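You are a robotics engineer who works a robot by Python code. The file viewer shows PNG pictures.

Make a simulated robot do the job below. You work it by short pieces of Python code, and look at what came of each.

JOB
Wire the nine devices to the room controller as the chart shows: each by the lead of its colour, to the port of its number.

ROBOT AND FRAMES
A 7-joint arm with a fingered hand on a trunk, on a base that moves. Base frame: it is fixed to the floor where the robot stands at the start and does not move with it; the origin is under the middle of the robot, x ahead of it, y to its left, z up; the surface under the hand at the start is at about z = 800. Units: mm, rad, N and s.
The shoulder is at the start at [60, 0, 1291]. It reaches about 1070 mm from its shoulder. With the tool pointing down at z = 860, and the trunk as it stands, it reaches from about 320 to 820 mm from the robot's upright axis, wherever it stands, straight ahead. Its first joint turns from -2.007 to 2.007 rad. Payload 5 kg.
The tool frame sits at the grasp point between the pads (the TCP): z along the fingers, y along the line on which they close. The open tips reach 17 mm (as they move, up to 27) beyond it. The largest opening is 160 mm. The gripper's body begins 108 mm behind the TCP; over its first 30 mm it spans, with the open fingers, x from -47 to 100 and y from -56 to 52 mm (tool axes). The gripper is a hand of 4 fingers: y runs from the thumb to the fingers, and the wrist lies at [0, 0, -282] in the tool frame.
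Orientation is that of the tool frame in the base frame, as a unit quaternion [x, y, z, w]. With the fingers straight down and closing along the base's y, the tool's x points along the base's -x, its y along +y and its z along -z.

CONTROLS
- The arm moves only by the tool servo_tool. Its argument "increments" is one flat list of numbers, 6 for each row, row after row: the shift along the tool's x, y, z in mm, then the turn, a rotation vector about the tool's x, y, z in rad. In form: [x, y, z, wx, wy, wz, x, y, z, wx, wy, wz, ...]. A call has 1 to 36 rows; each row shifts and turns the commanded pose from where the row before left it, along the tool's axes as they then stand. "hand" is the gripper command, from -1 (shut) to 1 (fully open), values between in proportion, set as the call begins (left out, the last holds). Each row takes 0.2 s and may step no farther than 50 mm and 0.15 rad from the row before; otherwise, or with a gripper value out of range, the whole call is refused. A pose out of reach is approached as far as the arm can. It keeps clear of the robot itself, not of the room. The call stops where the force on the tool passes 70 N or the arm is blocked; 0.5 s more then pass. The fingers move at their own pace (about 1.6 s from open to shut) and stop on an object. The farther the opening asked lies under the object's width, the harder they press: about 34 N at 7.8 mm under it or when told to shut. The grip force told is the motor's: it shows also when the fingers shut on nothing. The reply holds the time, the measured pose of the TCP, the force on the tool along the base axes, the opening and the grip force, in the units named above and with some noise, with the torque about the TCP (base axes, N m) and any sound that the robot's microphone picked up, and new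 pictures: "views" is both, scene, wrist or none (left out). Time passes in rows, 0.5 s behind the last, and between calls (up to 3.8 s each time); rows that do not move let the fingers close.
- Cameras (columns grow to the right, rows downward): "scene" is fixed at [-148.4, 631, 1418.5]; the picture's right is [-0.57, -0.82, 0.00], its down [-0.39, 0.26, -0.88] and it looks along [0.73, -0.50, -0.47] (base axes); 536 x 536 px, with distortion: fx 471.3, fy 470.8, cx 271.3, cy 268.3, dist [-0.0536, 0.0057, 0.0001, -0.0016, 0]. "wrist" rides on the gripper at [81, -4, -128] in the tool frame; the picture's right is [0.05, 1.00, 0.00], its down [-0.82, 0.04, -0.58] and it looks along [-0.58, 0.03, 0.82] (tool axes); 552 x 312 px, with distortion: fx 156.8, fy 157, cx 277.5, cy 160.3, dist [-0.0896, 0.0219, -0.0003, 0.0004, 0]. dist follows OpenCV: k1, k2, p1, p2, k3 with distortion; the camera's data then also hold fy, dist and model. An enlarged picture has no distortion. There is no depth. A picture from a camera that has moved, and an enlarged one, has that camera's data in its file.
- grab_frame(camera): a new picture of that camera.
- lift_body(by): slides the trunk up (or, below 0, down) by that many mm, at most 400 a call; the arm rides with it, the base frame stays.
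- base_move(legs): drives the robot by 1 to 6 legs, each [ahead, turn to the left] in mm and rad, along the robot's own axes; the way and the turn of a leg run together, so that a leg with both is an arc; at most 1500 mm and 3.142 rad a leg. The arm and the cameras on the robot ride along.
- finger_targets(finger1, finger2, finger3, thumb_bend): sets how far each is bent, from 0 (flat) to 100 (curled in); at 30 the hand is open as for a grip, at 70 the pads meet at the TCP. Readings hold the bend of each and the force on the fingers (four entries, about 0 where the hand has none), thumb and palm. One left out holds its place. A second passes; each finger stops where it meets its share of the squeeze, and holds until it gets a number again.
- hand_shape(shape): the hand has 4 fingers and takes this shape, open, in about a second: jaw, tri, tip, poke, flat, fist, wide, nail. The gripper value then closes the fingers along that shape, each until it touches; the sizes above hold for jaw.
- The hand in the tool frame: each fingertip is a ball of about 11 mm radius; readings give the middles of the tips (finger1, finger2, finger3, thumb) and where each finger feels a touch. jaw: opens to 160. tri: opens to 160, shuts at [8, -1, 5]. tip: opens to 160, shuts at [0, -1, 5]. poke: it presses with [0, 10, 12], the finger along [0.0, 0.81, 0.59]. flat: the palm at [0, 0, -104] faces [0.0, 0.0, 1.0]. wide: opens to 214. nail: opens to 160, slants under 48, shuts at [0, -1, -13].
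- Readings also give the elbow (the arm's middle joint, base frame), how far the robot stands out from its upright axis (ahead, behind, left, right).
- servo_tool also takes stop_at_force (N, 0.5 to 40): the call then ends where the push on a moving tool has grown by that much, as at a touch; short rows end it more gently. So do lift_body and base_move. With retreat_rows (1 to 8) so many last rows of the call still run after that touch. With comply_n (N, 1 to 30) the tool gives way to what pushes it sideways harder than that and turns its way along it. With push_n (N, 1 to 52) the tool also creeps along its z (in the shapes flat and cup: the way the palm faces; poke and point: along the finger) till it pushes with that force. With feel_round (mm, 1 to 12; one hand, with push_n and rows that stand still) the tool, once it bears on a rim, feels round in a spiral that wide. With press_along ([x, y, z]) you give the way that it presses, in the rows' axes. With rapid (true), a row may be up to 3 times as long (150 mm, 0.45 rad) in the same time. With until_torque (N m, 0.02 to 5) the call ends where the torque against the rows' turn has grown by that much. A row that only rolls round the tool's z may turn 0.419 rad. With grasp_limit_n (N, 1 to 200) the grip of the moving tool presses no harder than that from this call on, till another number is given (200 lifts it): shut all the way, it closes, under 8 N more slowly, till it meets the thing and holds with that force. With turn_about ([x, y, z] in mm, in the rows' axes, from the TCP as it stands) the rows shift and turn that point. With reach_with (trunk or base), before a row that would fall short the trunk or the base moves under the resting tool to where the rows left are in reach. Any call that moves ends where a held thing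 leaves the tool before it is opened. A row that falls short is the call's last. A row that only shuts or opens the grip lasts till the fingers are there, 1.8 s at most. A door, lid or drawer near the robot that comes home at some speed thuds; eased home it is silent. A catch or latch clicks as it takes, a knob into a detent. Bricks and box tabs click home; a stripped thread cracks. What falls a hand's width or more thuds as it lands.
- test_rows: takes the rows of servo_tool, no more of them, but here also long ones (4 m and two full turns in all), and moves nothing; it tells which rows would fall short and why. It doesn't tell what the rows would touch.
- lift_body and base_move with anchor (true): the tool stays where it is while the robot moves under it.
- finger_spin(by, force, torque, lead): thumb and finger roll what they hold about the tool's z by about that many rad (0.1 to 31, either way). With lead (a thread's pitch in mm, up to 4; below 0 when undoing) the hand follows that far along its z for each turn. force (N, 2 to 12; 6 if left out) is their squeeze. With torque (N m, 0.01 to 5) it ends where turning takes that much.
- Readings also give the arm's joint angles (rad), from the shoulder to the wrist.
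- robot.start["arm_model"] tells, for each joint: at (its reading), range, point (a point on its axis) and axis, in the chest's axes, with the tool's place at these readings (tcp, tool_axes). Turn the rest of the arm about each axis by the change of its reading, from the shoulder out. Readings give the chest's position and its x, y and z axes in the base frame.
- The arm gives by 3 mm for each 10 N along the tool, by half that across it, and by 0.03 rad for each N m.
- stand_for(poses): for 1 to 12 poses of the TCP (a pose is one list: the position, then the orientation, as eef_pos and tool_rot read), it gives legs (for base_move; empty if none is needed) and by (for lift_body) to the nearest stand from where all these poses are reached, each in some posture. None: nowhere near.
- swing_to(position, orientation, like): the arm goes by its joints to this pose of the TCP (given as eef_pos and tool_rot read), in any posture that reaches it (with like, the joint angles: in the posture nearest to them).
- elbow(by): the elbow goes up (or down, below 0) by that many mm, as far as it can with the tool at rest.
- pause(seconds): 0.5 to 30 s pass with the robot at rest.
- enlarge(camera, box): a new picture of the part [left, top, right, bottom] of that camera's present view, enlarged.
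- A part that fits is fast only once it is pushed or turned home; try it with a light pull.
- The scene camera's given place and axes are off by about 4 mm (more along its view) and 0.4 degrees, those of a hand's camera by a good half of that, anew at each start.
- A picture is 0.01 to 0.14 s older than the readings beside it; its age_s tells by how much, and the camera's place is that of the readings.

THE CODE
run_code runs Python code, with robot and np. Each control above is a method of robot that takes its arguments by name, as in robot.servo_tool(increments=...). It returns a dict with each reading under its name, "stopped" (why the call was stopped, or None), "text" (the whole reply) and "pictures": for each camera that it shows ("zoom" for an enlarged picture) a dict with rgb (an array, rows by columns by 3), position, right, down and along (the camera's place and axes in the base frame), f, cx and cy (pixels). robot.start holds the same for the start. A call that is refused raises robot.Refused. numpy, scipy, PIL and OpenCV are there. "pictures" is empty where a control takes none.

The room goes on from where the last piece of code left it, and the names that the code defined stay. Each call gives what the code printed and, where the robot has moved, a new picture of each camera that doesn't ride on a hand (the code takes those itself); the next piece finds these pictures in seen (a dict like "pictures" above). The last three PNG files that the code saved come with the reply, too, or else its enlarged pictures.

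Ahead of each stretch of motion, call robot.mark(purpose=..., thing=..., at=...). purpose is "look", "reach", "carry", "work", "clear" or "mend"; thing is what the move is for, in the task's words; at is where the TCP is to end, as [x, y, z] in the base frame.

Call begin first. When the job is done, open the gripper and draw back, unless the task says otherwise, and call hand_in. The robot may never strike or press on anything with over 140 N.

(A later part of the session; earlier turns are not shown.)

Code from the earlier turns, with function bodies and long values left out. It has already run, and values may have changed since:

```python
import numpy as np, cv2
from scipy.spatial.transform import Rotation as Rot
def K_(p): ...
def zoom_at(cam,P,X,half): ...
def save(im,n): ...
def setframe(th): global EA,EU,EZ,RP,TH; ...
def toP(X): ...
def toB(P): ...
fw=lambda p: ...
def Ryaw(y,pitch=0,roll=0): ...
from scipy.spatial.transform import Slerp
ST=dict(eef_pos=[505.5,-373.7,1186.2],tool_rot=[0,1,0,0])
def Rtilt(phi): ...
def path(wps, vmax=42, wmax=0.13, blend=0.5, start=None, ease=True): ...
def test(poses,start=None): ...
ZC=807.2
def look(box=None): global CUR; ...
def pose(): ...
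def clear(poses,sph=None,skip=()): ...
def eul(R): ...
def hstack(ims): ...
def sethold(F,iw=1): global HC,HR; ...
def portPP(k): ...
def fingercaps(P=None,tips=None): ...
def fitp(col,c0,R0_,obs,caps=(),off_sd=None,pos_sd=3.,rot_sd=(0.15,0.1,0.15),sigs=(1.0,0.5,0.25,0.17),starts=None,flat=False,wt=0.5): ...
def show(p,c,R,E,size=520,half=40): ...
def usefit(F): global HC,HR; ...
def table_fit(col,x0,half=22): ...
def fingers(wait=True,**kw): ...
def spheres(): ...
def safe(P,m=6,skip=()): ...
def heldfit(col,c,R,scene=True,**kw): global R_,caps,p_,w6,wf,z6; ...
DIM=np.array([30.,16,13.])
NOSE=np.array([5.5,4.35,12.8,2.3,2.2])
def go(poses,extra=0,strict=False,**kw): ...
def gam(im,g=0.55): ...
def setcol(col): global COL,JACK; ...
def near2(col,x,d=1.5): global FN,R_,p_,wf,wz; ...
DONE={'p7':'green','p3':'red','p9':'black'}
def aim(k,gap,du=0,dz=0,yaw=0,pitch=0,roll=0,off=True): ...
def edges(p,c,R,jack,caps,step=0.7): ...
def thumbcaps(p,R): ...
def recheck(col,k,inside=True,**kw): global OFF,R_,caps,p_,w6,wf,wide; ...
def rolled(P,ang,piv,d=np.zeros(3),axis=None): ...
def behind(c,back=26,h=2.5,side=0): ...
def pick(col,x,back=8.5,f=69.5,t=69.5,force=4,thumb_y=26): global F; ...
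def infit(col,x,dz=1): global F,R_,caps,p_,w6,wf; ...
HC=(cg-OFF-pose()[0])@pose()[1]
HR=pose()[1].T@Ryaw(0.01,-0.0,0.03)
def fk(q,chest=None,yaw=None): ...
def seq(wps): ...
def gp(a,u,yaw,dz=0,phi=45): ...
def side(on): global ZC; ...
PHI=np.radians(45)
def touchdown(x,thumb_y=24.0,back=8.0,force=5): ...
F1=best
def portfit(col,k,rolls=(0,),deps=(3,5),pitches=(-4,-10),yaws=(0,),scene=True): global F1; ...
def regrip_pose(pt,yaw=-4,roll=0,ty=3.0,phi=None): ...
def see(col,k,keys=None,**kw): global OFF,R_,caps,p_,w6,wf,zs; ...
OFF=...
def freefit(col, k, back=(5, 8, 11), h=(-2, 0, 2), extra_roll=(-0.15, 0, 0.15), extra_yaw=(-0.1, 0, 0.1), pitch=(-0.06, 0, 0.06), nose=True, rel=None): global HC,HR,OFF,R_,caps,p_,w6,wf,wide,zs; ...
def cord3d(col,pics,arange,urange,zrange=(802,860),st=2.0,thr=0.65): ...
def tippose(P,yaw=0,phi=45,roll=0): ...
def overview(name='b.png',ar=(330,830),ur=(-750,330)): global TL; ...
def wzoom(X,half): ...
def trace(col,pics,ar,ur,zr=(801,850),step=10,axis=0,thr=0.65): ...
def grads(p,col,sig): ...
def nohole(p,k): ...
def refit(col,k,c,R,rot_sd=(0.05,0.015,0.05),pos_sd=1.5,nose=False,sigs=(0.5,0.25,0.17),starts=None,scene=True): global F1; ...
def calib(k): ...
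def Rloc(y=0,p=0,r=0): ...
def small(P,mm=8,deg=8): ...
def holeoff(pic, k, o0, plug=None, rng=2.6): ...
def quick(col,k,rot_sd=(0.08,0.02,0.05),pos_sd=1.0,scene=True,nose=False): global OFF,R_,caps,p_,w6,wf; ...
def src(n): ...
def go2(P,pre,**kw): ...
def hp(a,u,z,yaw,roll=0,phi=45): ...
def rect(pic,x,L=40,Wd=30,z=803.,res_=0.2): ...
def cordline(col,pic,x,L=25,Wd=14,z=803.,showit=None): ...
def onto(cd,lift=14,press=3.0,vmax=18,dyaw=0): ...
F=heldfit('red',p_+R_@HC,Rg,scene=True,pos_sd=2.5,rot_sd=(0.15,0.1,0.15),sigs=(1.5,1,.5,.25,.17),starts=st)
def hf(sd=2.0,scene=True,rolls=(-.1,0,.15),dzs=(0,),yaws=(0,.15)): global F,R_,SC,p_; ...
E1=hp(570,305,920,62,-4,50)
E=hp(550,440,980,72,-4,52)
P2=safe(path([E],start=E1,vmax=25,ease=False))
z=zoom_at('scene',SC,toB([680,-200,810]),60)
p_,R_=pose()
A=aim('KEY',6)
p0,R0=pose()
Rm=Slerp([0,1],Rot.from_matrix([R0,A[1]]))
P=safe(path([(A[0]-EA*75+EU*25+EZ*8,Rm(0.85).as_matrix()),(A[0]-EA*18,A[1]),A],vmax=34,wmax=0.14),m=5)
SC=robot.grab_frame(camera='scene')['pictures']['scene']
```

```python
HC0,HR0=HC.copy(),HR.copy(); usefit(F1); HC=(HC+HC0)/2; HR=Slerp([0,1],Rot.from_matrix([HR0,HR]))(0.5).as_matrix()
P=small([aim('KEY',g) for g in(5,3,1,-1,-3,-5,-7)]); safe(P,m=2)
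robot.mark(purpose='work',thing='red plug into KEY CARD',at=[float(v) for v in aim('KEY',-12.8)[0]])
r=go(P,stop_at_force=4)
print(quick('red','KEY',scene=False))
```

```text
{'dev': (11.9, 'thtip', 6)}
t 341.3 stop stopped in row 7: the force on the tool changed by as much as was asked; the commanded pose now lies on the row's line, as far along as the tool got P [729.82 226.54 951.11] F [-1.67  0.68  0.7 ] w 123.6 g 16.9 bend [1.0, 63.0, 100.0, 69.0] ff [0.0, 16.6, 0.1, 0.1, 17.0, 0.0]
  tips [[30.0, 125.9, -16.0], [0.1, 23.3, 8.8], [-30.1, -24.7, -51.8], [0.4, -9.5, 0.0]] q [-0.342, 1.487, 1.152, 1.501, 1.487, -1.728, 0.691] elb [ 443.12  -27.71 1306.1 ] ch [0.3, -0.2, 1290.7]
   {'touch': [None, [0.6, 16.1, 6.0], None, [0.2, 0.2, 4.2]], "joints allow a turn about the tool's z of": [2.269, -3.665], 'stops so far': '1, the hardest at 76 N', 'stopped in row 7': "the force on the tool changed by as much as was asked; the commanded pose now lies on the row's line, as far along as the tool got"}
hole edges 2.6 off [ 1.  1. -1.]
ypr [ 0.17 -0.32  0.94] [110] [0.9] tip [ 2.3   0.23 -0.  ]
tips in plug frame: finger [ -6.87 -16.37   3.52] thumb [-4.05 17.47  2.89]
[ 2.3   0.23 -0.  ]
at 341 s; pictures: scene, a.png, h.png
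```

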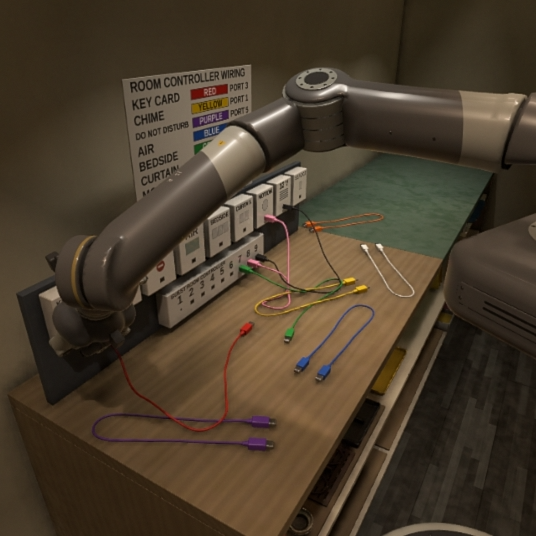

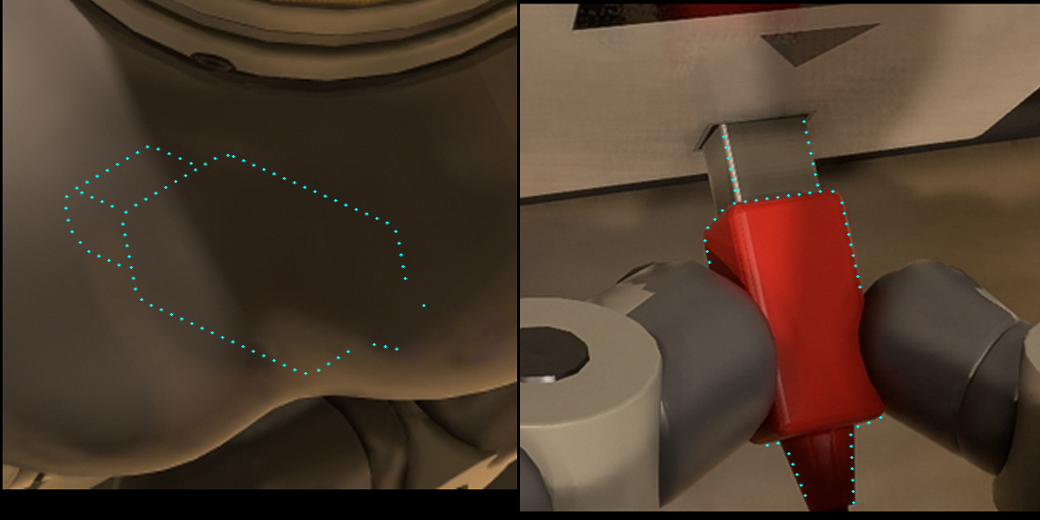

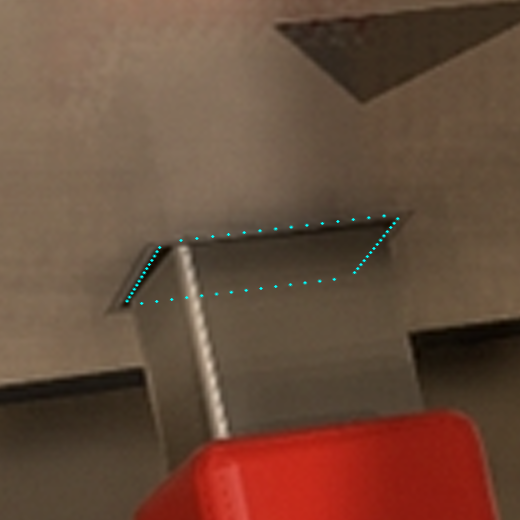

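```python
def push(d,step=1.6,force=22,lat=(0,0)):
    p0,R0=pose(); n=int(np.ceil(abs(d)/step)); L=EU*lat[0]+EZ*lat[1]
    return go([(p0+EA*d*(i+1)/n+L*min(1,(i+1)/2),R0) for i in range(n)],stop_at_force=force)
r=push(15)
print(quick('red','KEY',scene=False,pos_sd=2.0))
```

```text
t 343.9 stop None P [737.69 227.02 950.37] F [-14.22   1.72  -0.8 ] w 119.8 g 19.2 bend [1.0, 61.0, 100.0, 71.0] ff [0.1, 17.7, 0.1, 0.0, 20.2, 0.0]
  tips [[30.0, 125.9, -16.0], [0.1, 26.4, 8.8], [-30.1, -24.7, -51.8], [-0.2, -5.4, -1.8]] q [-0.356, 1.492, 1.154, 1.456, 1.492, -1.707, 0.651] elb [ 441.62  -23.13 1303.9 ] ch [-0.9, -0.2, 1291.7]
   {'touch': [None, [0.0, 19.2, 7.0], None, [0.7, 3.9, 0.6]], "joints allow a turn about the tool's z of": [2.443, -3.491], 'stops so far': '1, the hardest at 76 N'}
hole edges 2.5 off [ 2.15  2.78 -1.29]
ypr [-0.87  0.08 -0.1 ] [73] [0.04] tip [13.3   1.52 -0.88]
tips in plug frame: finger [-10.45 -20.87   3.8 ] thumb [-9.98 12.63  4.83]
[13.3   1.52 -0.88]
at 344 s; pictures: scene, a.png, h.png
```

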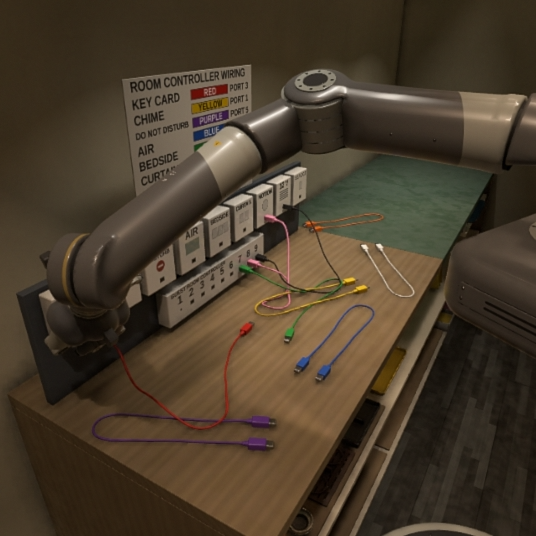

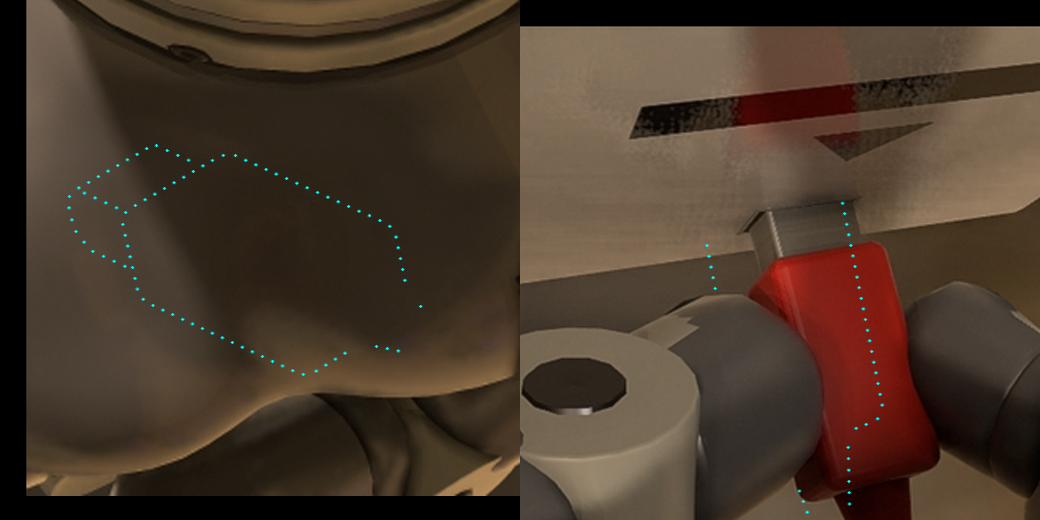

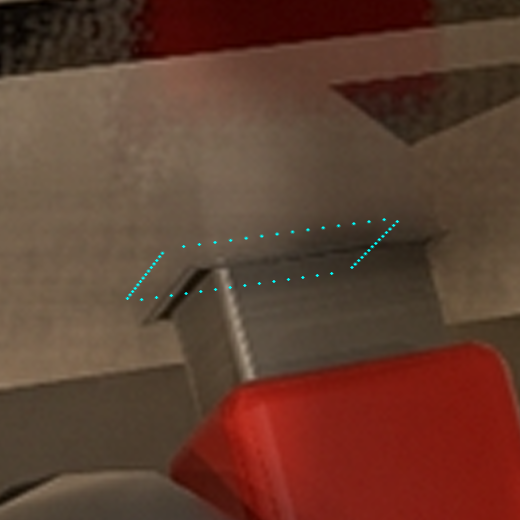

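```python
print(OFF)
see('red','KEY',deps=(5,7),pitches=(3,0,-4),yaws=(0,3,6),rolls=(0,4),scene=False)
```

```text
[ 0.69  0.73 -0.81]
holes [('CHIME', np.float64(0.98))] off [ 2.09  1.85 -0.71] res [-0. -0.]
ypr [2.07 2.12 2.35] tip [ 6.4  -0.38 -0.67] [0.99] [93]
tips in plug frame: finger [ -3.4  -15.65   3.27] thumb [-1.26 17.8   2.95]
at 344 s; pictures: a.png
```

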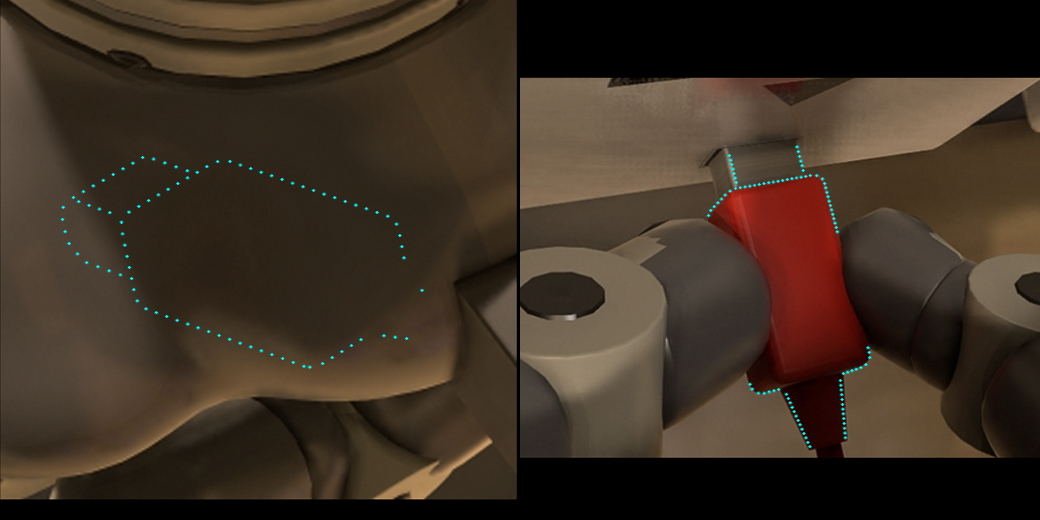

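```python
p0,R0=pose(); piv=F1['c']-OFF
P=[rolled((p0,R0),-1,piv,EU*0.9-EZ*0.4),rolled((p0,R0),-2,piv,EU*1.8-EZ*0.8),rolled((p0,R0),-2,piv,EU*2-EZ*0.9+EA*1),rolled((p0,R0),-2,piv,EU*2.2-EZ*0.9+EA*2),rolled((p0,R0),-2,piv,EU*2.2-EZ*0.9+EA*3)]
r=go(small(P),extra=1)
see('red','KEY',deps=(7,9,11,12.8),pitches=(2,0,-2),yaws=(0,2),rolls=(0,2),scene=False)
```

```text
t 345.3 stop None P [742.25 230.03 948.55] F [-14.7   -0.93   0.4 ] w 119.1 g 18.1 bend [1.0, 61.0, 100.0, 71.0] ff [0.0, 18.4, 0.1, 0.0, 18.4, 0.0]
  tips [[30.0, 125.9, -16.0], [-0.6, 27.1, 10.2], [-30.1, -24.7, -51.8], [0.7, -4.0, -2.4]] q [-0.386, 1.497, 1.14, 1.417, 1.504, -1.726, 0.639] elb [ 443.26  -16.61 1302.5 ] ch [-1.2, -1.5, 1291.3]
   {'touch': [None, [0.2, 18.7, 6.9], None, [-0.9, 5.0, 1.1]], "joints allow a turn about the tool's z of": [2.443, -3.491], 'stops so far': '1, the hardest at 76 N'}
no holes
ypr [0.88 1.38 0.92] tip [10.7   1.49 -1.19] [1.09] [86]
tips in plug frame: finger [ -2.61 -16.39   1.58] thumb [-1.32 17.1   3.66]
at 345 s; pictures: scene, a.png
```

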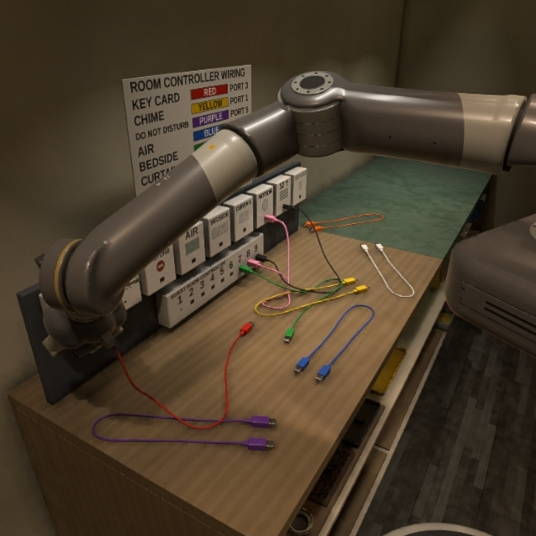

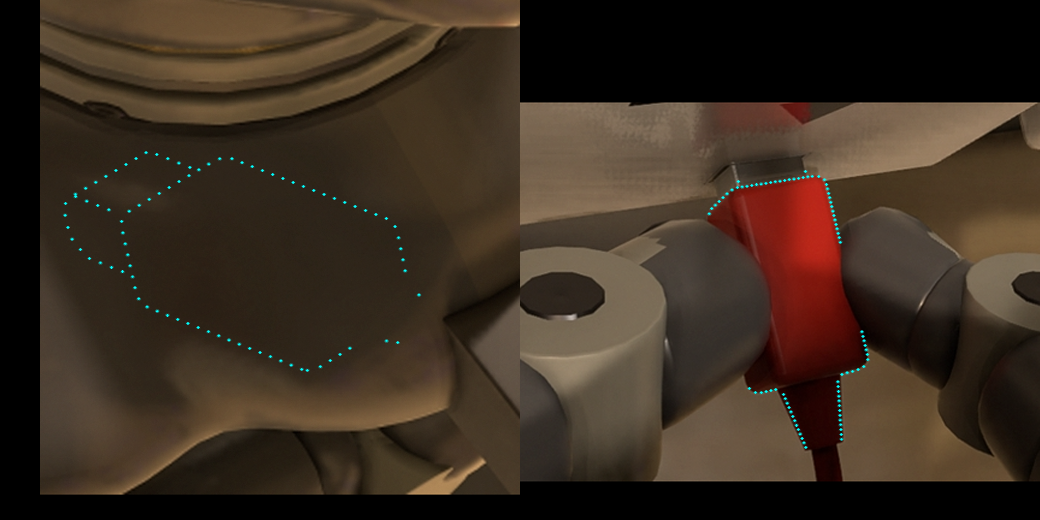

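```python
p0,R0=pose(); r=go([(p0+EA*d,R0) for d in(1.2,2.4,3.6)],extra=1)
see('red','KEY',deps=(11,12.8),pitches=(1,-1),yaws=(0,),rolls=(0,),scene=False)
```

```text
t 346.2 stop None P [745.09 229.8  949.2 ] F [-15.56  -0.41  -1.  ] w 119.1 g 18.1 bend [1.0, 61.0, 100.0, 71.0] ff [0.0, 18.3, 0.0, 0.1, 17.8, 0.0]
  tips [[30.0, 125.9, -16.0], [-0.6, 27.1, 10.2], [-30.1, -24.7, -51.8], [0.7, -4.0, -2.4]] q [-0.387, 1.499, 1.141, 1.403, 1.504, -1.717, 0.625] elb [ 442.51  -11.39 1302.  ] ch [-1.1, -1.4, 1291.2]
   {'touch': [None, [-0.1, 20.5, 6.2], None, [-0.2, 5.0, 1.1]], "joints allow a turn about the tool's z of": [2.443, -3.491], 'heard': 'snap', 'stops so far': '1, the hardest at 76 N'}
holes [('CHIME', np.float64(0.98))] off [ 1.24  0.62 -0.35] res [-0. -0.]
ypr [0.26 1.82 1.19] tip [12.69 -0.2  -0.35] [1.11] [63]
tips in plug frame: finger [ -2.4  -16.48   1.58] thumb [-1.54 17.03  3.52]
at 346 s; pictures: scene, a.png
```

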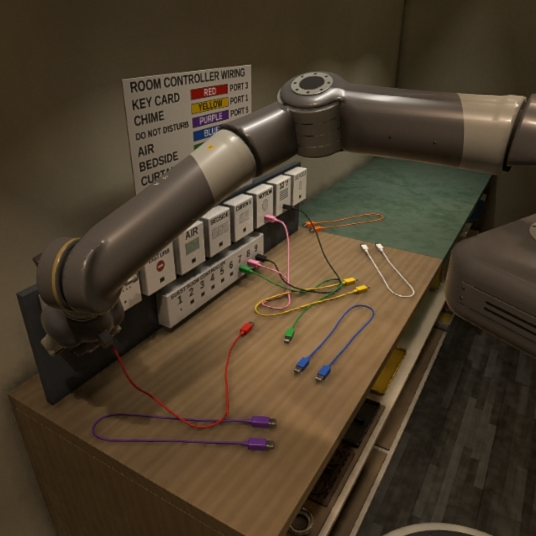

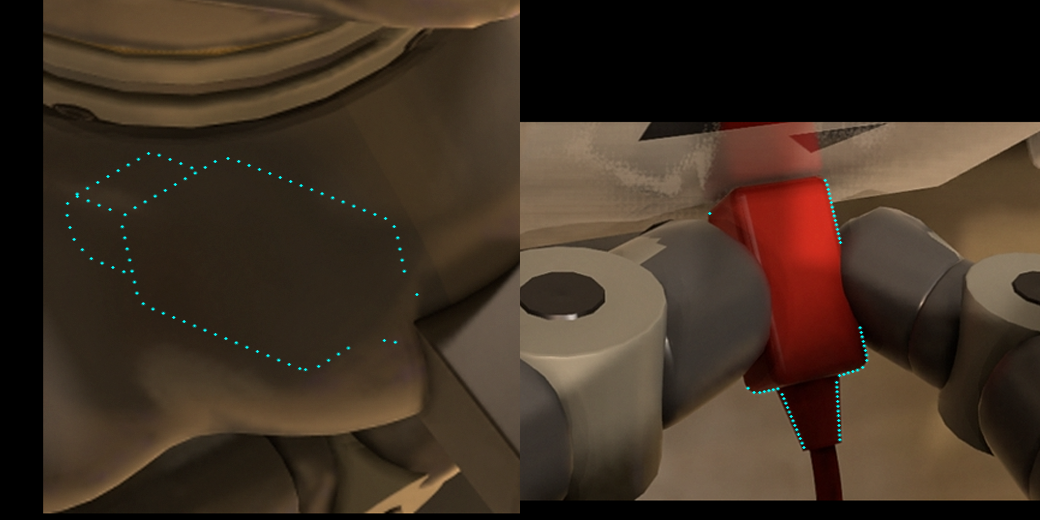

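```python
p0,R0=pose(); r=go([(p0-EA*d,R0) for d in(3,6,7.6,8.6)],extra=2)
see('red','KEY',deps=(11,12.8),pitches=(1,-1),yaws=(0,),rolls=(0,),scene=False)
```

```text
t 347.5 stop None P [743.8  229.07 949.07] F [ 0.22  2.11 -1.  ] w 119.8 g 18.0 bend [1.0, 61.0, 100.0, 71.0] ff [0.1, 16.5, 0.0, 0.0, 19.4, 0.0]
  tips [[30.0, 125.9, -16.0], [0.2, 26.1, 9.5], [-30.1, -24.7, -51.8], [-0.5, -5.5, -1.7]] q [-0.382, 1.492, 1.136, 1.424, 1.499, -1.719, 0.639] elb [ 442.53  -14.39 1305.4 ] ch [1.0, 0.6, 1291.8]
   {'mean force': [-1.33, 2.55, -0.92], 'touch': [None, [-0.4, 18.5, 6.9], None, [-0.4, 4.6, 2.2]], "joints allow a turn about the tool's z of": [2.443, -3.491], 'stops so far': '1, the hardest at 76 N'}
holes [('CHIME', np.float64(1.12))] off [ 1.45  0.39 -0.11] res [-0. -0.]
ypr [0.27 1.83 1.18] tip [12.94 -0.25 -0.34] [1.14] [60]
tips in plug frame: finger [ -3.32 -16.21   2.44] thumb [-2.94 17.32  1.93]
at 348 s; pictures: scene, a.png
```

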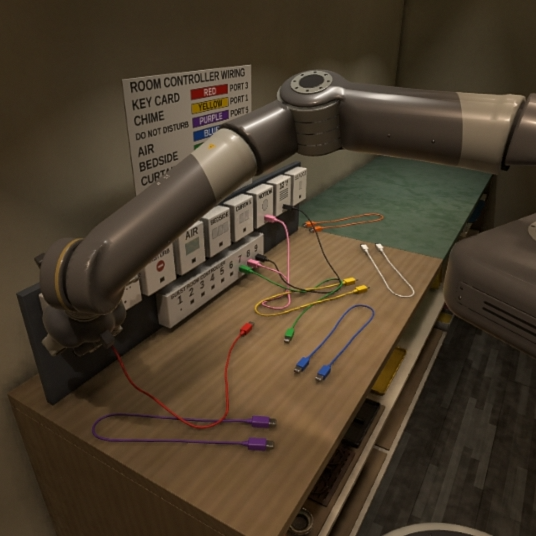

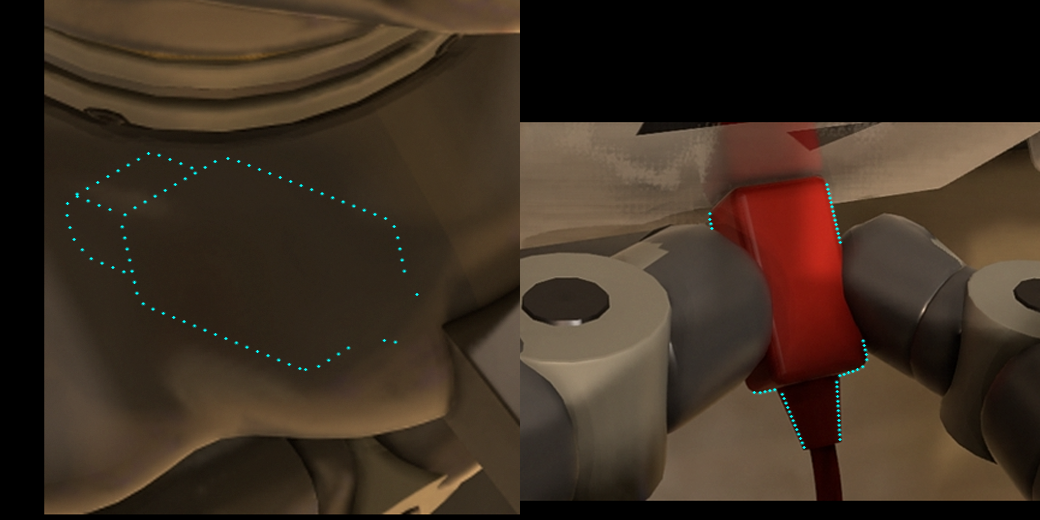

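```python
p0,R0=pose(); r=go([(p0-EA*1.3+EU*0.7,R0),(p0-EA*2.5+EU*1.2,R0)],extra=2)
see('red','KEY',deps=(11,12.8),pitches=(1,-1),yaws=(0,),rolls=(0,),scene=False)
tl=toP(F1['c']+F1['R'][:,0]*(DIM[0]/2+NOSE[2]))-portPP('KEY')
if tl[0]>12 and 'heard' not in r:
    robot.mark(purpose='clear',thing='red plug at KEY CARD',at=[float(v) for v in p0-EA*60])
    r=fingers(finger2=54,thumb_bend=62); DONE['KEY']='red'
SC=robot.grab_frame(camera='scene')['pictures']['scene']; overview()
```

```text
t 348.8 stop None P [743.53 230.05 948.74] F [ 4.18  0.9  -0.4 ] w 120.3 g 17.2 bend [1.0, 61.0, 100.0, 71.0] ff [0.1, 16.7, 0.0, 0.0, 18.5, 0.0]
  tips [[30.0, 125.9, -16.0], [0.2, 26.1, 9.5], [-30.1, -24.7, -51.8], [0.7, -4.8, -1.6]] q [-0.377, 1.518, 1.152, 1.421, 1.478, -1.737, 0.642] elb [ 442.86  -20.73 1302.1 ] ch [0.4, 0.2, 1297.5]
   {'mean force': [3.21, 3.46, -0.81], 'touch': [None, [0.7, 19.1, 7.4], None, [0.1, 4.2, 2.2]], "joints allow a turn about the tool's z of": [2.269, -3.665], 'stops so far': '1, the hardest at 76 N'}
holes [('CHIME', np.float64(1.17))] off [ 1.29 -0.4   0.61] res [ 0. -0.]
ypr [0.16 1.93 1.07] tip [12.92 -0.2  -0.38] [1.1] [56]
tips in plug frame: finger [ -3.72 -16.13   2.79] thumb [-2.64 16.69  3.23]
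t 351.5 stop None P [739.45 231.08 948.39] F [-4.81  1.05 -0.3 ] w 143.1 g 2.1 bend [1.0, 54.0, 100.0, 60.0] ff [0.1, 0.0, 0.0, 0.1, 4.0, 0.1]
  tips [[30.0, 125.9, -16.0], [0.4, 42.5, 7.2], [-30.1, -24.7, -51.8], [-0.7, -29.2, 2.8]] q [-0.375, 1.515, 1.154, 1.431, 1.485, -1.738, 0.644] elb [ 443.13  -15.22 1302.8 ] ch [-0.3, -0.4, 1297.1]
   {'mean force': [-4.63, -0.23, -0.19], 'touch': [None, None, None, [6.6, -31.1, 16.1]], 'stops so far': '1, the hardest at 76 N'}
at 351 s; pictures: scene, a.png, b.png
```

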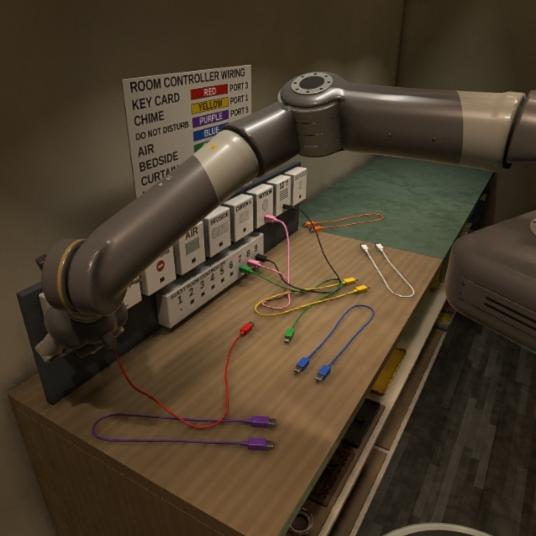

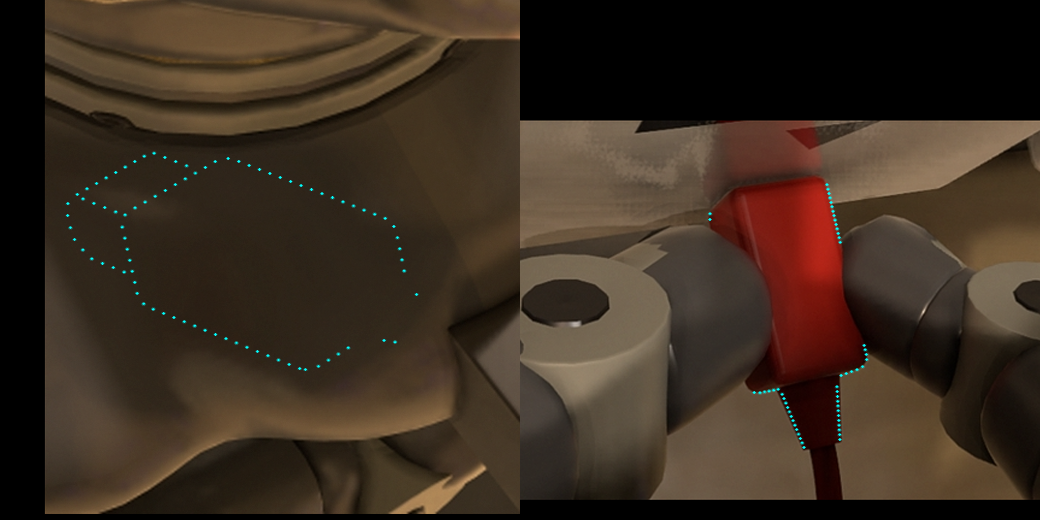

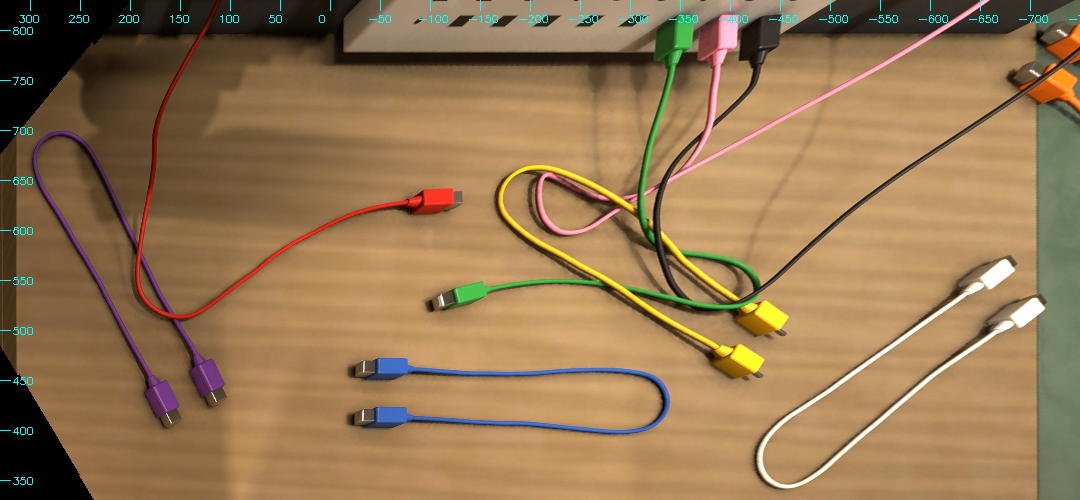

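```python
x,im=table_fit('red',[625,-98,np.radians(-85)]); xg,im2=table_fit('green',[530,-132,np.radians(107)]); save(hstack([im,im2]),'b.png')
def leave(P_end,via=(),vmax=40,wmax=0.14,back=32,up=20):
    p0,R0=pose(); return path([(p0-EA*back*0.3+EZ*up*0.2,R0),(p0-EA*back*1.4+EZ*up*1.4,R0)]+list(via)+list(P_end),vmax=vmax,wmax=wmax)
E=gp(*x,dz=16); E0=gp(*x,dz=60); p0,R0=pose(); Rm=Slerp([0,1],Rot.from_matrix([R0,E[1]]))
V=(toB([650,80,985]),Rm(0.45).as_matrix())
P=leave([E0,E],[V]); clear(P[1:],spheres()); print(len(P),test(P)['text'][:200])
```

```text
red [625.18 -95.52  -1.52] n [256] rms 0.18
green [ 531.63 -126.79    1.83] n [237] rms 0.52
{'table': (16.0, 'f2tip', 12)}
14 every row is in reach
fingertips at the last pose, as now bent (base frame): [[494.0, 123.0, 866.0], [565.0, 166.0, 829.0], [595.0, 254.0, 850.0], [627.0, 203.0, 833.0]]
14 every row is in reach
fingertips at the last pose, as now bent (base frame): [[494.0, 123.0, 866.0], [565.0, 166.0, 829.0], [595.0, 254.0, 850.0], [627.0, 203.0, 833.0]]
at 351 s; pictures: scene, b.png
```

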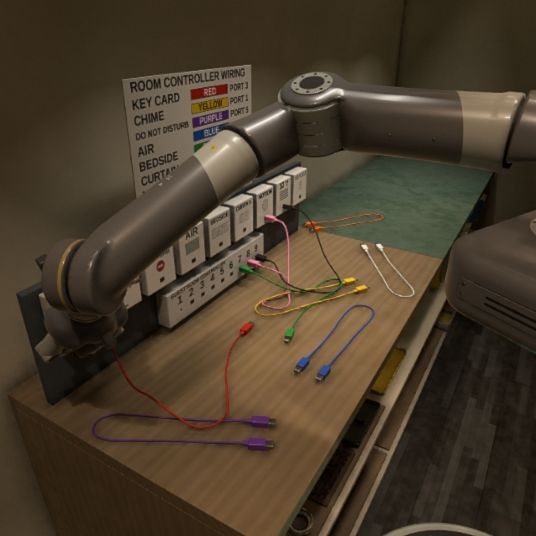

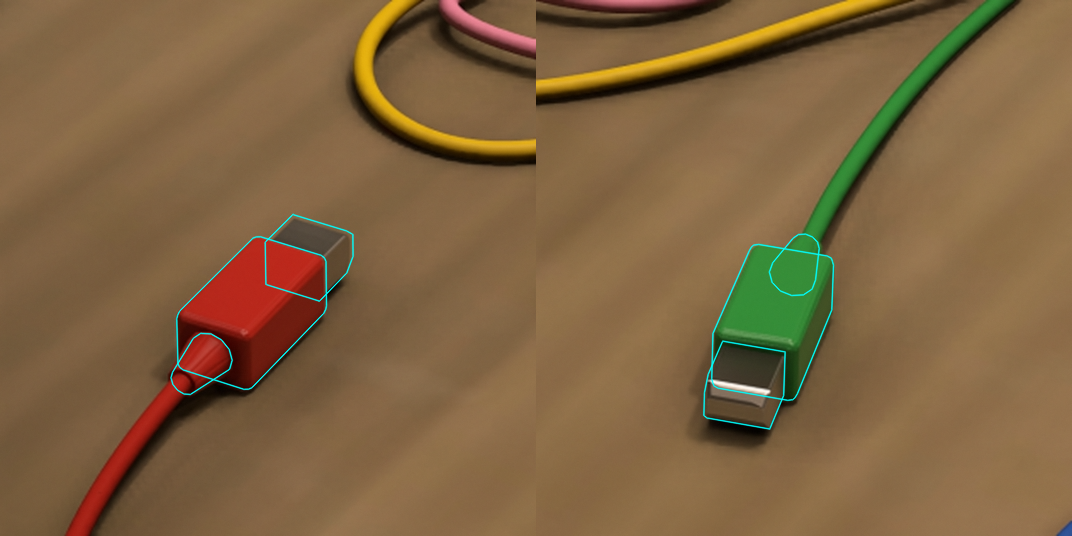

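```python
robot.mark(purpose='reach',thing='red plug',at=[float(v) for v in E[0]])
r=go(P); r=fingers(finger2=64,thumb_bend=63.5,wait=False)
x=near2('red',x)
```

```text
t 354.8 stop None P [620.57 -82.99 834.04] F [-0.19  0.53 -0.9 ] w 140.1 g 0.0 bend [1.0, 54.0, 100.0, 62.0] ff [0.0, 0.0, 0.0, 0.0, 0.1, 0.0]
  tips [[30.0, 125.9, -16.0], [0.4, 42.5, 7.2], [-30.1, -24.7, -51.8], [0.2, -25.4, 1.3]] q [-0.129, 1.513, 0.813, 1.457, 1.946, -1.859, 1.747] elb [ 431.85 -120.88 1294.  ] ch [0.0, -0.4, 1297.5]
   {"joints allow a turn about the tool's z of": [1.92, -4.887], 'stops so far': '1, the hardest at 76 N'}
t 355.7 stop None P [620.85 -82.98 833.98] F [ 0.01 -0.22  0.1 ] w 141.9 g 0.0 bend [1.0, 64.0, 100.0, 62.0] ff [0.0, 0.0, 0.0, 0.0, 0.1, 0.0]
  tips [[30.0, 125.9, -16.0], [-0.4, 23.0, 6.5], [-30.1, -24.7, -51.8], [0.2, -27.6, 4.1]] q [-0.129, 1.513, 0.815, 1.457, 1.944, -1.857, 1.747] elb [ 431.85 -120.88 1294.  ] ch [0.1, -0.4, 1297.5]
   {'mean force': [-0.01, -0.29, -0.16], 'stops so far': '1, the hardest at 76 N'}
red [622.97 -94.3   -1.53] 807.7381003166282 [193] [1.02] tips in plug frame: finger [ -6.9  -24.57  21.32] thumb [-8.57 26.02 23.55]
at 356 s; pictures: scene, a.png
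```

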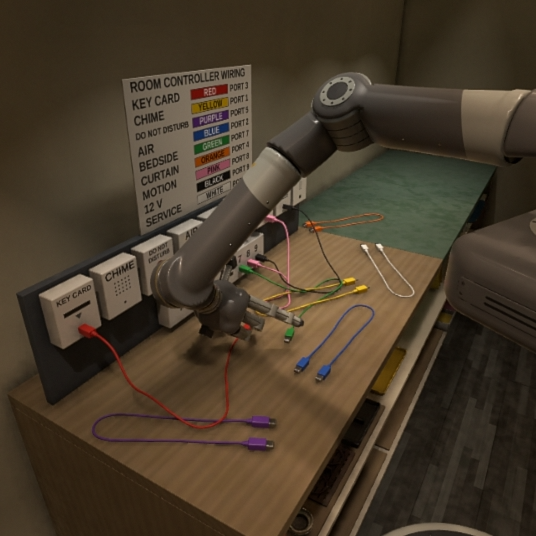

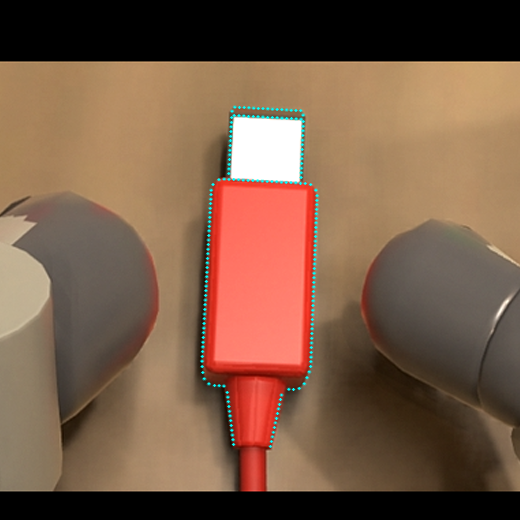

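```python
xg0=xg.copy(); xg1=xg+[-2.2,1.2,0]
def wfit(col,x,half=40,d=1.5):
    c=toB([x[0],x[1],ZC]); R=Ryaw(x[2]); wz=wzoom(c,half)
    st=[np.zeros(6)]+[np.r_[R[:,i]*s*d,0,0,0] for i in(0,1) for s in(-1,1)]
    Fx=fitp(col,c,R,[fw(wz)],fingercaps(),starts=st,flat=True,sigs=(1.5,1.0,0.5,0.3)); cP=toP(Fx['c']); xx=np.array([cP[0],cP[1],np.radians(eul(Fx['R'])[0])])
    print(col,xx,np.degrees(xx[2]),Fx['n'],Fx['q']); save(Fx['ims'][0],'b.png'); return xx
xg=wfit('green',xg1)
F=pick('red',x,back=8.5,thumb_y=26.5)
```

```text
green [ 529.13 -125.91    1.81] 103.56695358763913 [237] [0.93]
t 357.8 stop stopped in row 7: the force on the tool changed by as much as was asked; the commanded pose now lies on the row's line, as far along as the tool got P [623.17 -81.64 817.89] F [-0.59  0.39  3.  ] w 141.8 g 1.6 bend [1.0, 64.0, 100.0, 63.0] ff [0.0, 0.1, 0.0, 0.0, 2.9, 0.0]
  tips [[30.0, 125.9, -16.0], [-0.4, 23.0, 6.5], [-30.1, -24.7, -51.8], [0.2, -27.6, 4.1]] q [-0.147, 1.543, 0.801, 1.415, 1.934, -1.838, 1.74] elb [ 433.93 -112.47 1280.1 ] ch [-0.2, -0.5, 1297.5]
   {'touch': [None, None, None, [-7.7, -29.6, 18.9]], "joints allow a turn about the tool's z of": [1.92, -4.887], 'stops so far': '1, the hardest at 76 N', 'stopped in row 7': "the force on the tool changed by as much as was asked; the commanded pose now lies on the row's line, as far along as the tool got"}
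t 359.0 stop None P [622.27 -81.55 819.25] F [-0.13  1.83  5.4 ] w 133.1 g 12.7 bend [1.0, 67.0, 100.0, 70.0] ff [0.1, 9.8, 0.0, 0.1, 15.8, 0.0]
  tips [[30.0, 125.9, -16.0], [-0.1, 16.2, 8.1], [-30.1, -24.7, -51.8], [0.0, -18.5, 6.6]] q [-0.148, 1.541, 0.801, 1.415, 1.934, -1.84, 1.742] elb [ 433.93 -112.47 1280.1 ] ch [-0.3, -0.5, 1297.5]
   {'mean force': [0.35, 0.75, 4.75], 'touch': [None, [-0.8, 7.9, 8.7], None, [-2.9, -13.8, 12.7]], 'stops so far': '1, the hardest at 76 N'}
plug [623.6  -94.38 808.51] ypr [-83.62   1.41  -0.14] [146] [0.93]
tips in plug frame: finger [ -8.46 -16.43   4.62] thumb [-7.09 18.24  6.08]
at 359 s; pictures: scene, b.png, a.png
```

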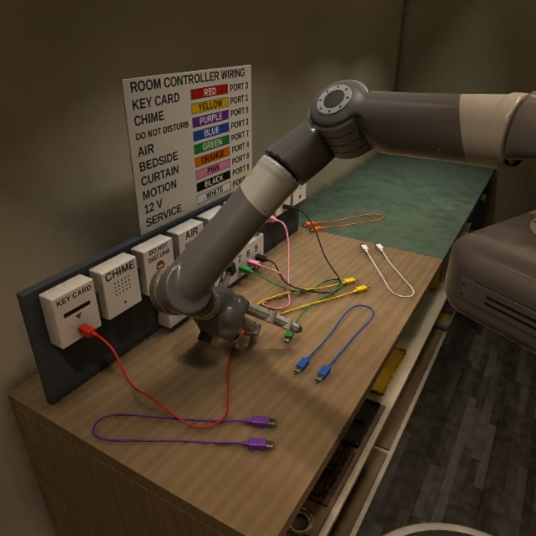

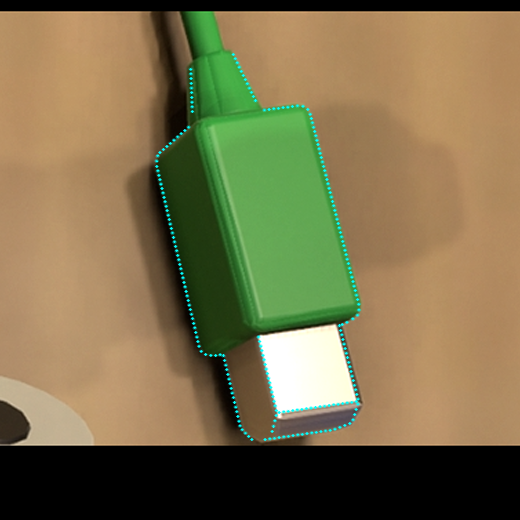

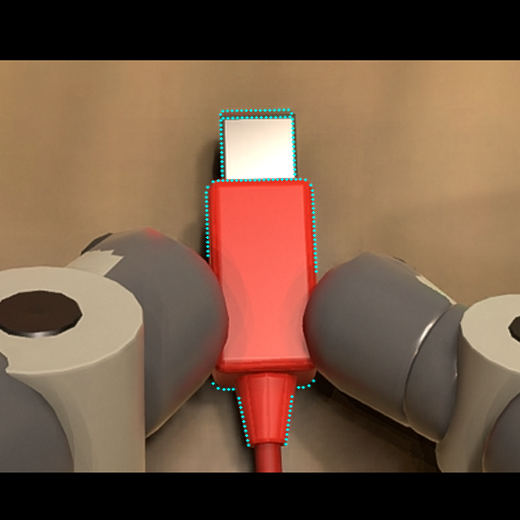

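```python
def pedestal(xp,H=13.,hover=3.0,lift=12,vmax=20):
    p0,R0=pose(); y0=np.radians(eul(R0@HR)[0]); dy=(xp[2]-y0+np.pi/2)%np.pi-np.pi/2
    R1=Rot.from_rotvec([0,0,dy]).as_matrix()@R0
    f,t=np.array(ST['fingertips'][1]),np.array(ST['fingertips'][3]); m=((f+t)/2-HC)@HR; pt=HC+HR[:,0]*m[0]
    p1=toB([xp[0],xp[1],ZC+H])-R1@pt; Rm=Slerp([0,1],Rot.from_matrix([R0,R1])); d=p1-p0; d[2]=0; top=p1[2]+lift
    a=p0+d*0.05; a[2]=top; b=p1-d*0.04; b[2]=top
    return path([(a,Rm(0.05).as_matrix()),(b,Rm(0.96).as_matrix()),(p1+EZ*hover,R1)],vmax=vmax,wmax=0.13),(p1,R1),m[2]
P,TG,hm=pedestal(xg); safe(P); print(len(P),hm)
robot.mark(purpose='work',thing='red plug',at=[float(v) for v in TG[0]-EZ*5])
r=go2(P,EZ*1.5); p_,R_=pose(); print('err',(p_-TG[0])@(TG[1]@HR))
wf=look(); w=wzoom(p_+R_@HC,60); save(show(fw(w),toB([xg[0],xg[1],ZC]),Ryaw(xg[2]),edges(fw(w),toB([xg[0],xg[1],ZC]),Ryaw(xg[2]),False,[]),half=45),'a.png')
```

```text
{'table': (9.3, 'thtip', 0)}
8 5.353162007777823
t 361.3 stop None P [ 528.21 -121.71  834.87] F [-0.28  0.35  0.  ] w 134.2 g 8.6 bend [1.0, 68.0, 100.0, 69.0] ff [0.0, 8.8, 0.1, 0.1, 8.7, 0.1]
  tips [[30.0, 125.9, -16.0], [0.0, 14.9, 6.9], [-30.1, -24.7, -51.8], [-0.5, -17.8, 7.1]] q [0.01, 1.41, 0.737, 1.88, 1.784, -1.796, 1.909] elb [ 411.65 -172.94 1329.2 ] ch [-0.7, 0.7, 1297.4]
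   {'touch': [None, [-1.1, 6.6, 6.8], None, [-1.5, -9.4, 7.3]], "joints allow a turn about the tool's z of": [1.047, -5.061], 'stops so far': '1, the hardest at 76 N'}
err [ 0.74 -0.02  3.54]
at 361 s; pictures: scene, a.png
```

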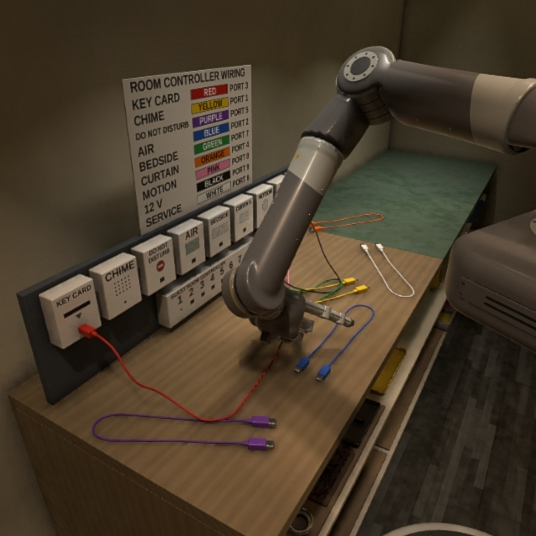

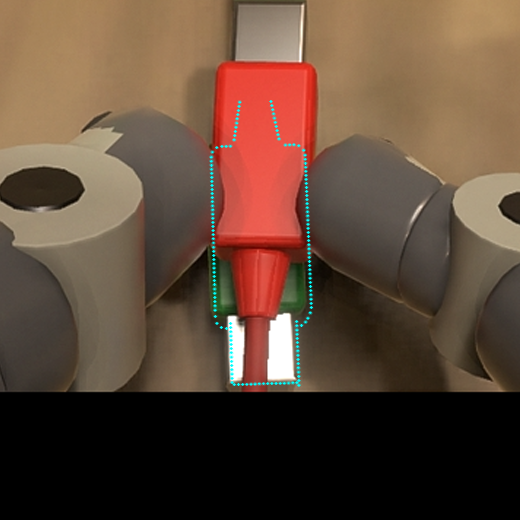

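```python
p0,R0=pose(); r=go([(p0-EZ*d,R0) for d in(3,5.5,7.8,9.6)])
hf(scene=False,rolls=(0,),yaws=(0,),dzs=(2,4,6))
```

```text
t 362.6 stop None P [ 527.48 -121.28  826.74] F [-0.5   0.35  1.5 ] w 132.0 g 4.8 bend [1.0, 66.0, 100.0, 70.0] ff [0.1, 5.1, 0.0, 0.1, 5.0, 0.0]
  tips [[30.0, 125.9, -16.0], [0.8, 17.2, 8.8], [-30.1, -24.7, -51.8], [1.2, -15.7, 6.4]] q [0.002, 1.426, 0.726, 1.862, 1.772, -1.787, 1.909] elb [ 413.56 -168.42 1323.9 ] ch [-0.5, 0.5, 1297.3]
   {'touch': [None, [-0.8, 9.5, 8.8], None, [0.2, -6.6, 5.6]], "joints allow a turn about the tool's z of": [1.047, -5.061], 'stops so far': '1, the hardest at 76 N'}
plug [ 531.61 -135.33  819.53] ypr [-79.75   6.53   2.68] off [0. 0. 0.] [148] [0.87]
tips in plug frame: finger [ -8.07 -18.67   1.43] thumb [-9.32 14.3   1.89]
rel to hand [0.68 6.6  2.41]
at 363 s; pictures: scene, a.png
```

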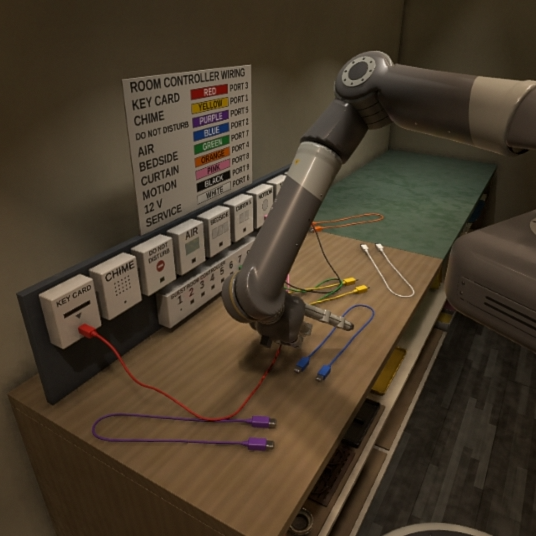

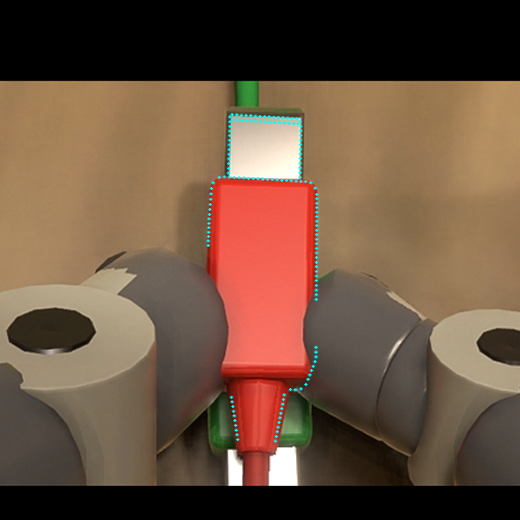

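```python
HR=R_.T@Ryaw(np.radians(-79.75)); HC=(toB([531.6,-134.3,821.3])-p_)@R_
r=fingers(finger2=90,thumb_bend=78,wait=False)
HR=HR@Rloc(0.2,0,0.14); HC=HC+[0,0,-1.5]
hf(scene=False,rolls=(-.08,.08),yaws=(-.08,.08),dzs=(0,2))
```

```text
t 363.9 stop None P [ 527.54 -121.26  826.53] F [-0.21 -0.68 -0.3 ] w 121.3 g 13.5 bend [1.0, 64.0, 100.0, 71.0] ff [0.0, 13.5, 0.1, 0.1, 13.4, 0.0]
  tips [[30.0, 125.9, -16.0], [0.3, 19.8, 8.9], [-30.1, -24.7, -51.8], [-0.6, -6.6, -0.4]] q [0.003, 1.428, 0.726, 1.862, 1.77, -1.785, 1.909] elb [ 413.56 -168.42 1323.9 ] ch [-0.7, 0.4, 1297.5]
   {'mean force': [0.18, 0.07, 0.24], 'touch': [None, [0.0, 16.8, 7.1], None, [0.4, 0.6, 3.2]], 'stops so far': '1, the hardest at 76 N'}
plug [ 524.14 -132.95  824.01] ypr [-59.78  -2.38  14.47] off [0. 0. 0.] [138] [0.82]
tips in plug frame: finger [ -9.43 -12.41  -0.17] thumb [-6.62 15.43 -1.22]
rel to hand [20.69 -2.23 14.24]
at 364 s; pictures: scene, a.png
```

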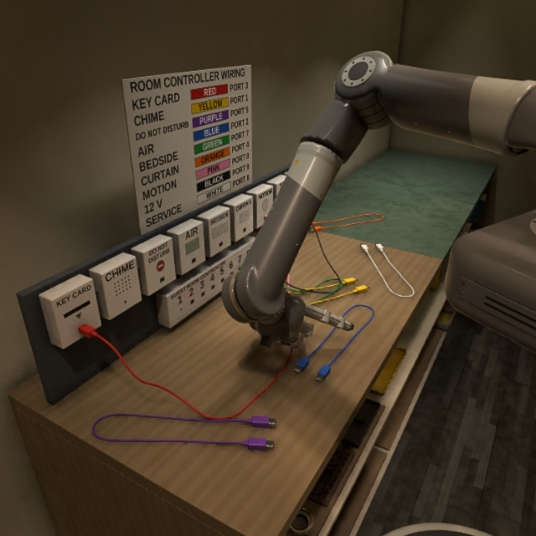

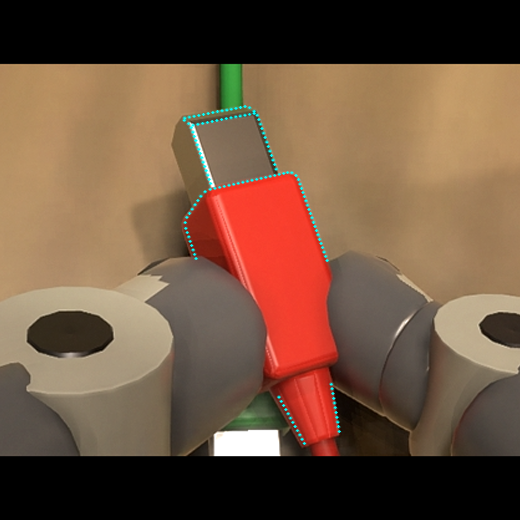

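```python
r=fingers(finger2=90,thumb_bend=86,wait=False)
hf(scene=False,rolls=(-.05,.08),yaws=(-.05,.08),dzs=(0,))
```

```text
t 364.8 stop None P [ 527.82 -121.24  826.94] F [ 0.55 -0.7   2.2 ] w 115.4 g 14.3 bend [1.0, 62.0, 100.0, 75.0] ff [0.1, 13.9, 0.0, 0.0, 14.8, 0.0]
  tips [[30.0, 125.9, -16.0], [0.2, 24.1, 10.4], [-30.1, -24.7, -51.8], [-0.3, -0.8, -4.5]] q [0.003, 1.428, 0.726, 1.862, 1.77, -1.785, 1.909] elb [ 413.52 -170.84 1322.8 ] ch [-0.7, 0.4, 1297.5]
   {'mean force': [0.28, -0.03, 0.96], 'touch': [None, [-0.3, 19.9, 8.3], None, [1.3, 3.9, 5.9]], 'stops so far': '1, the hardest at 76 N'}
plug [ 519.9  -134.75  824.73] ypr [-64.02  -1.39  19.18] off [0. 0. 0.] [155] [0.78]
tips in plug frame: finger [ -8.4  -13.1   -0.62] thumb [-11.58  15.73   0.32]
rel to hand [16.42 -1.23 18.96]
at 365 s; pictures: scene, a.png
```

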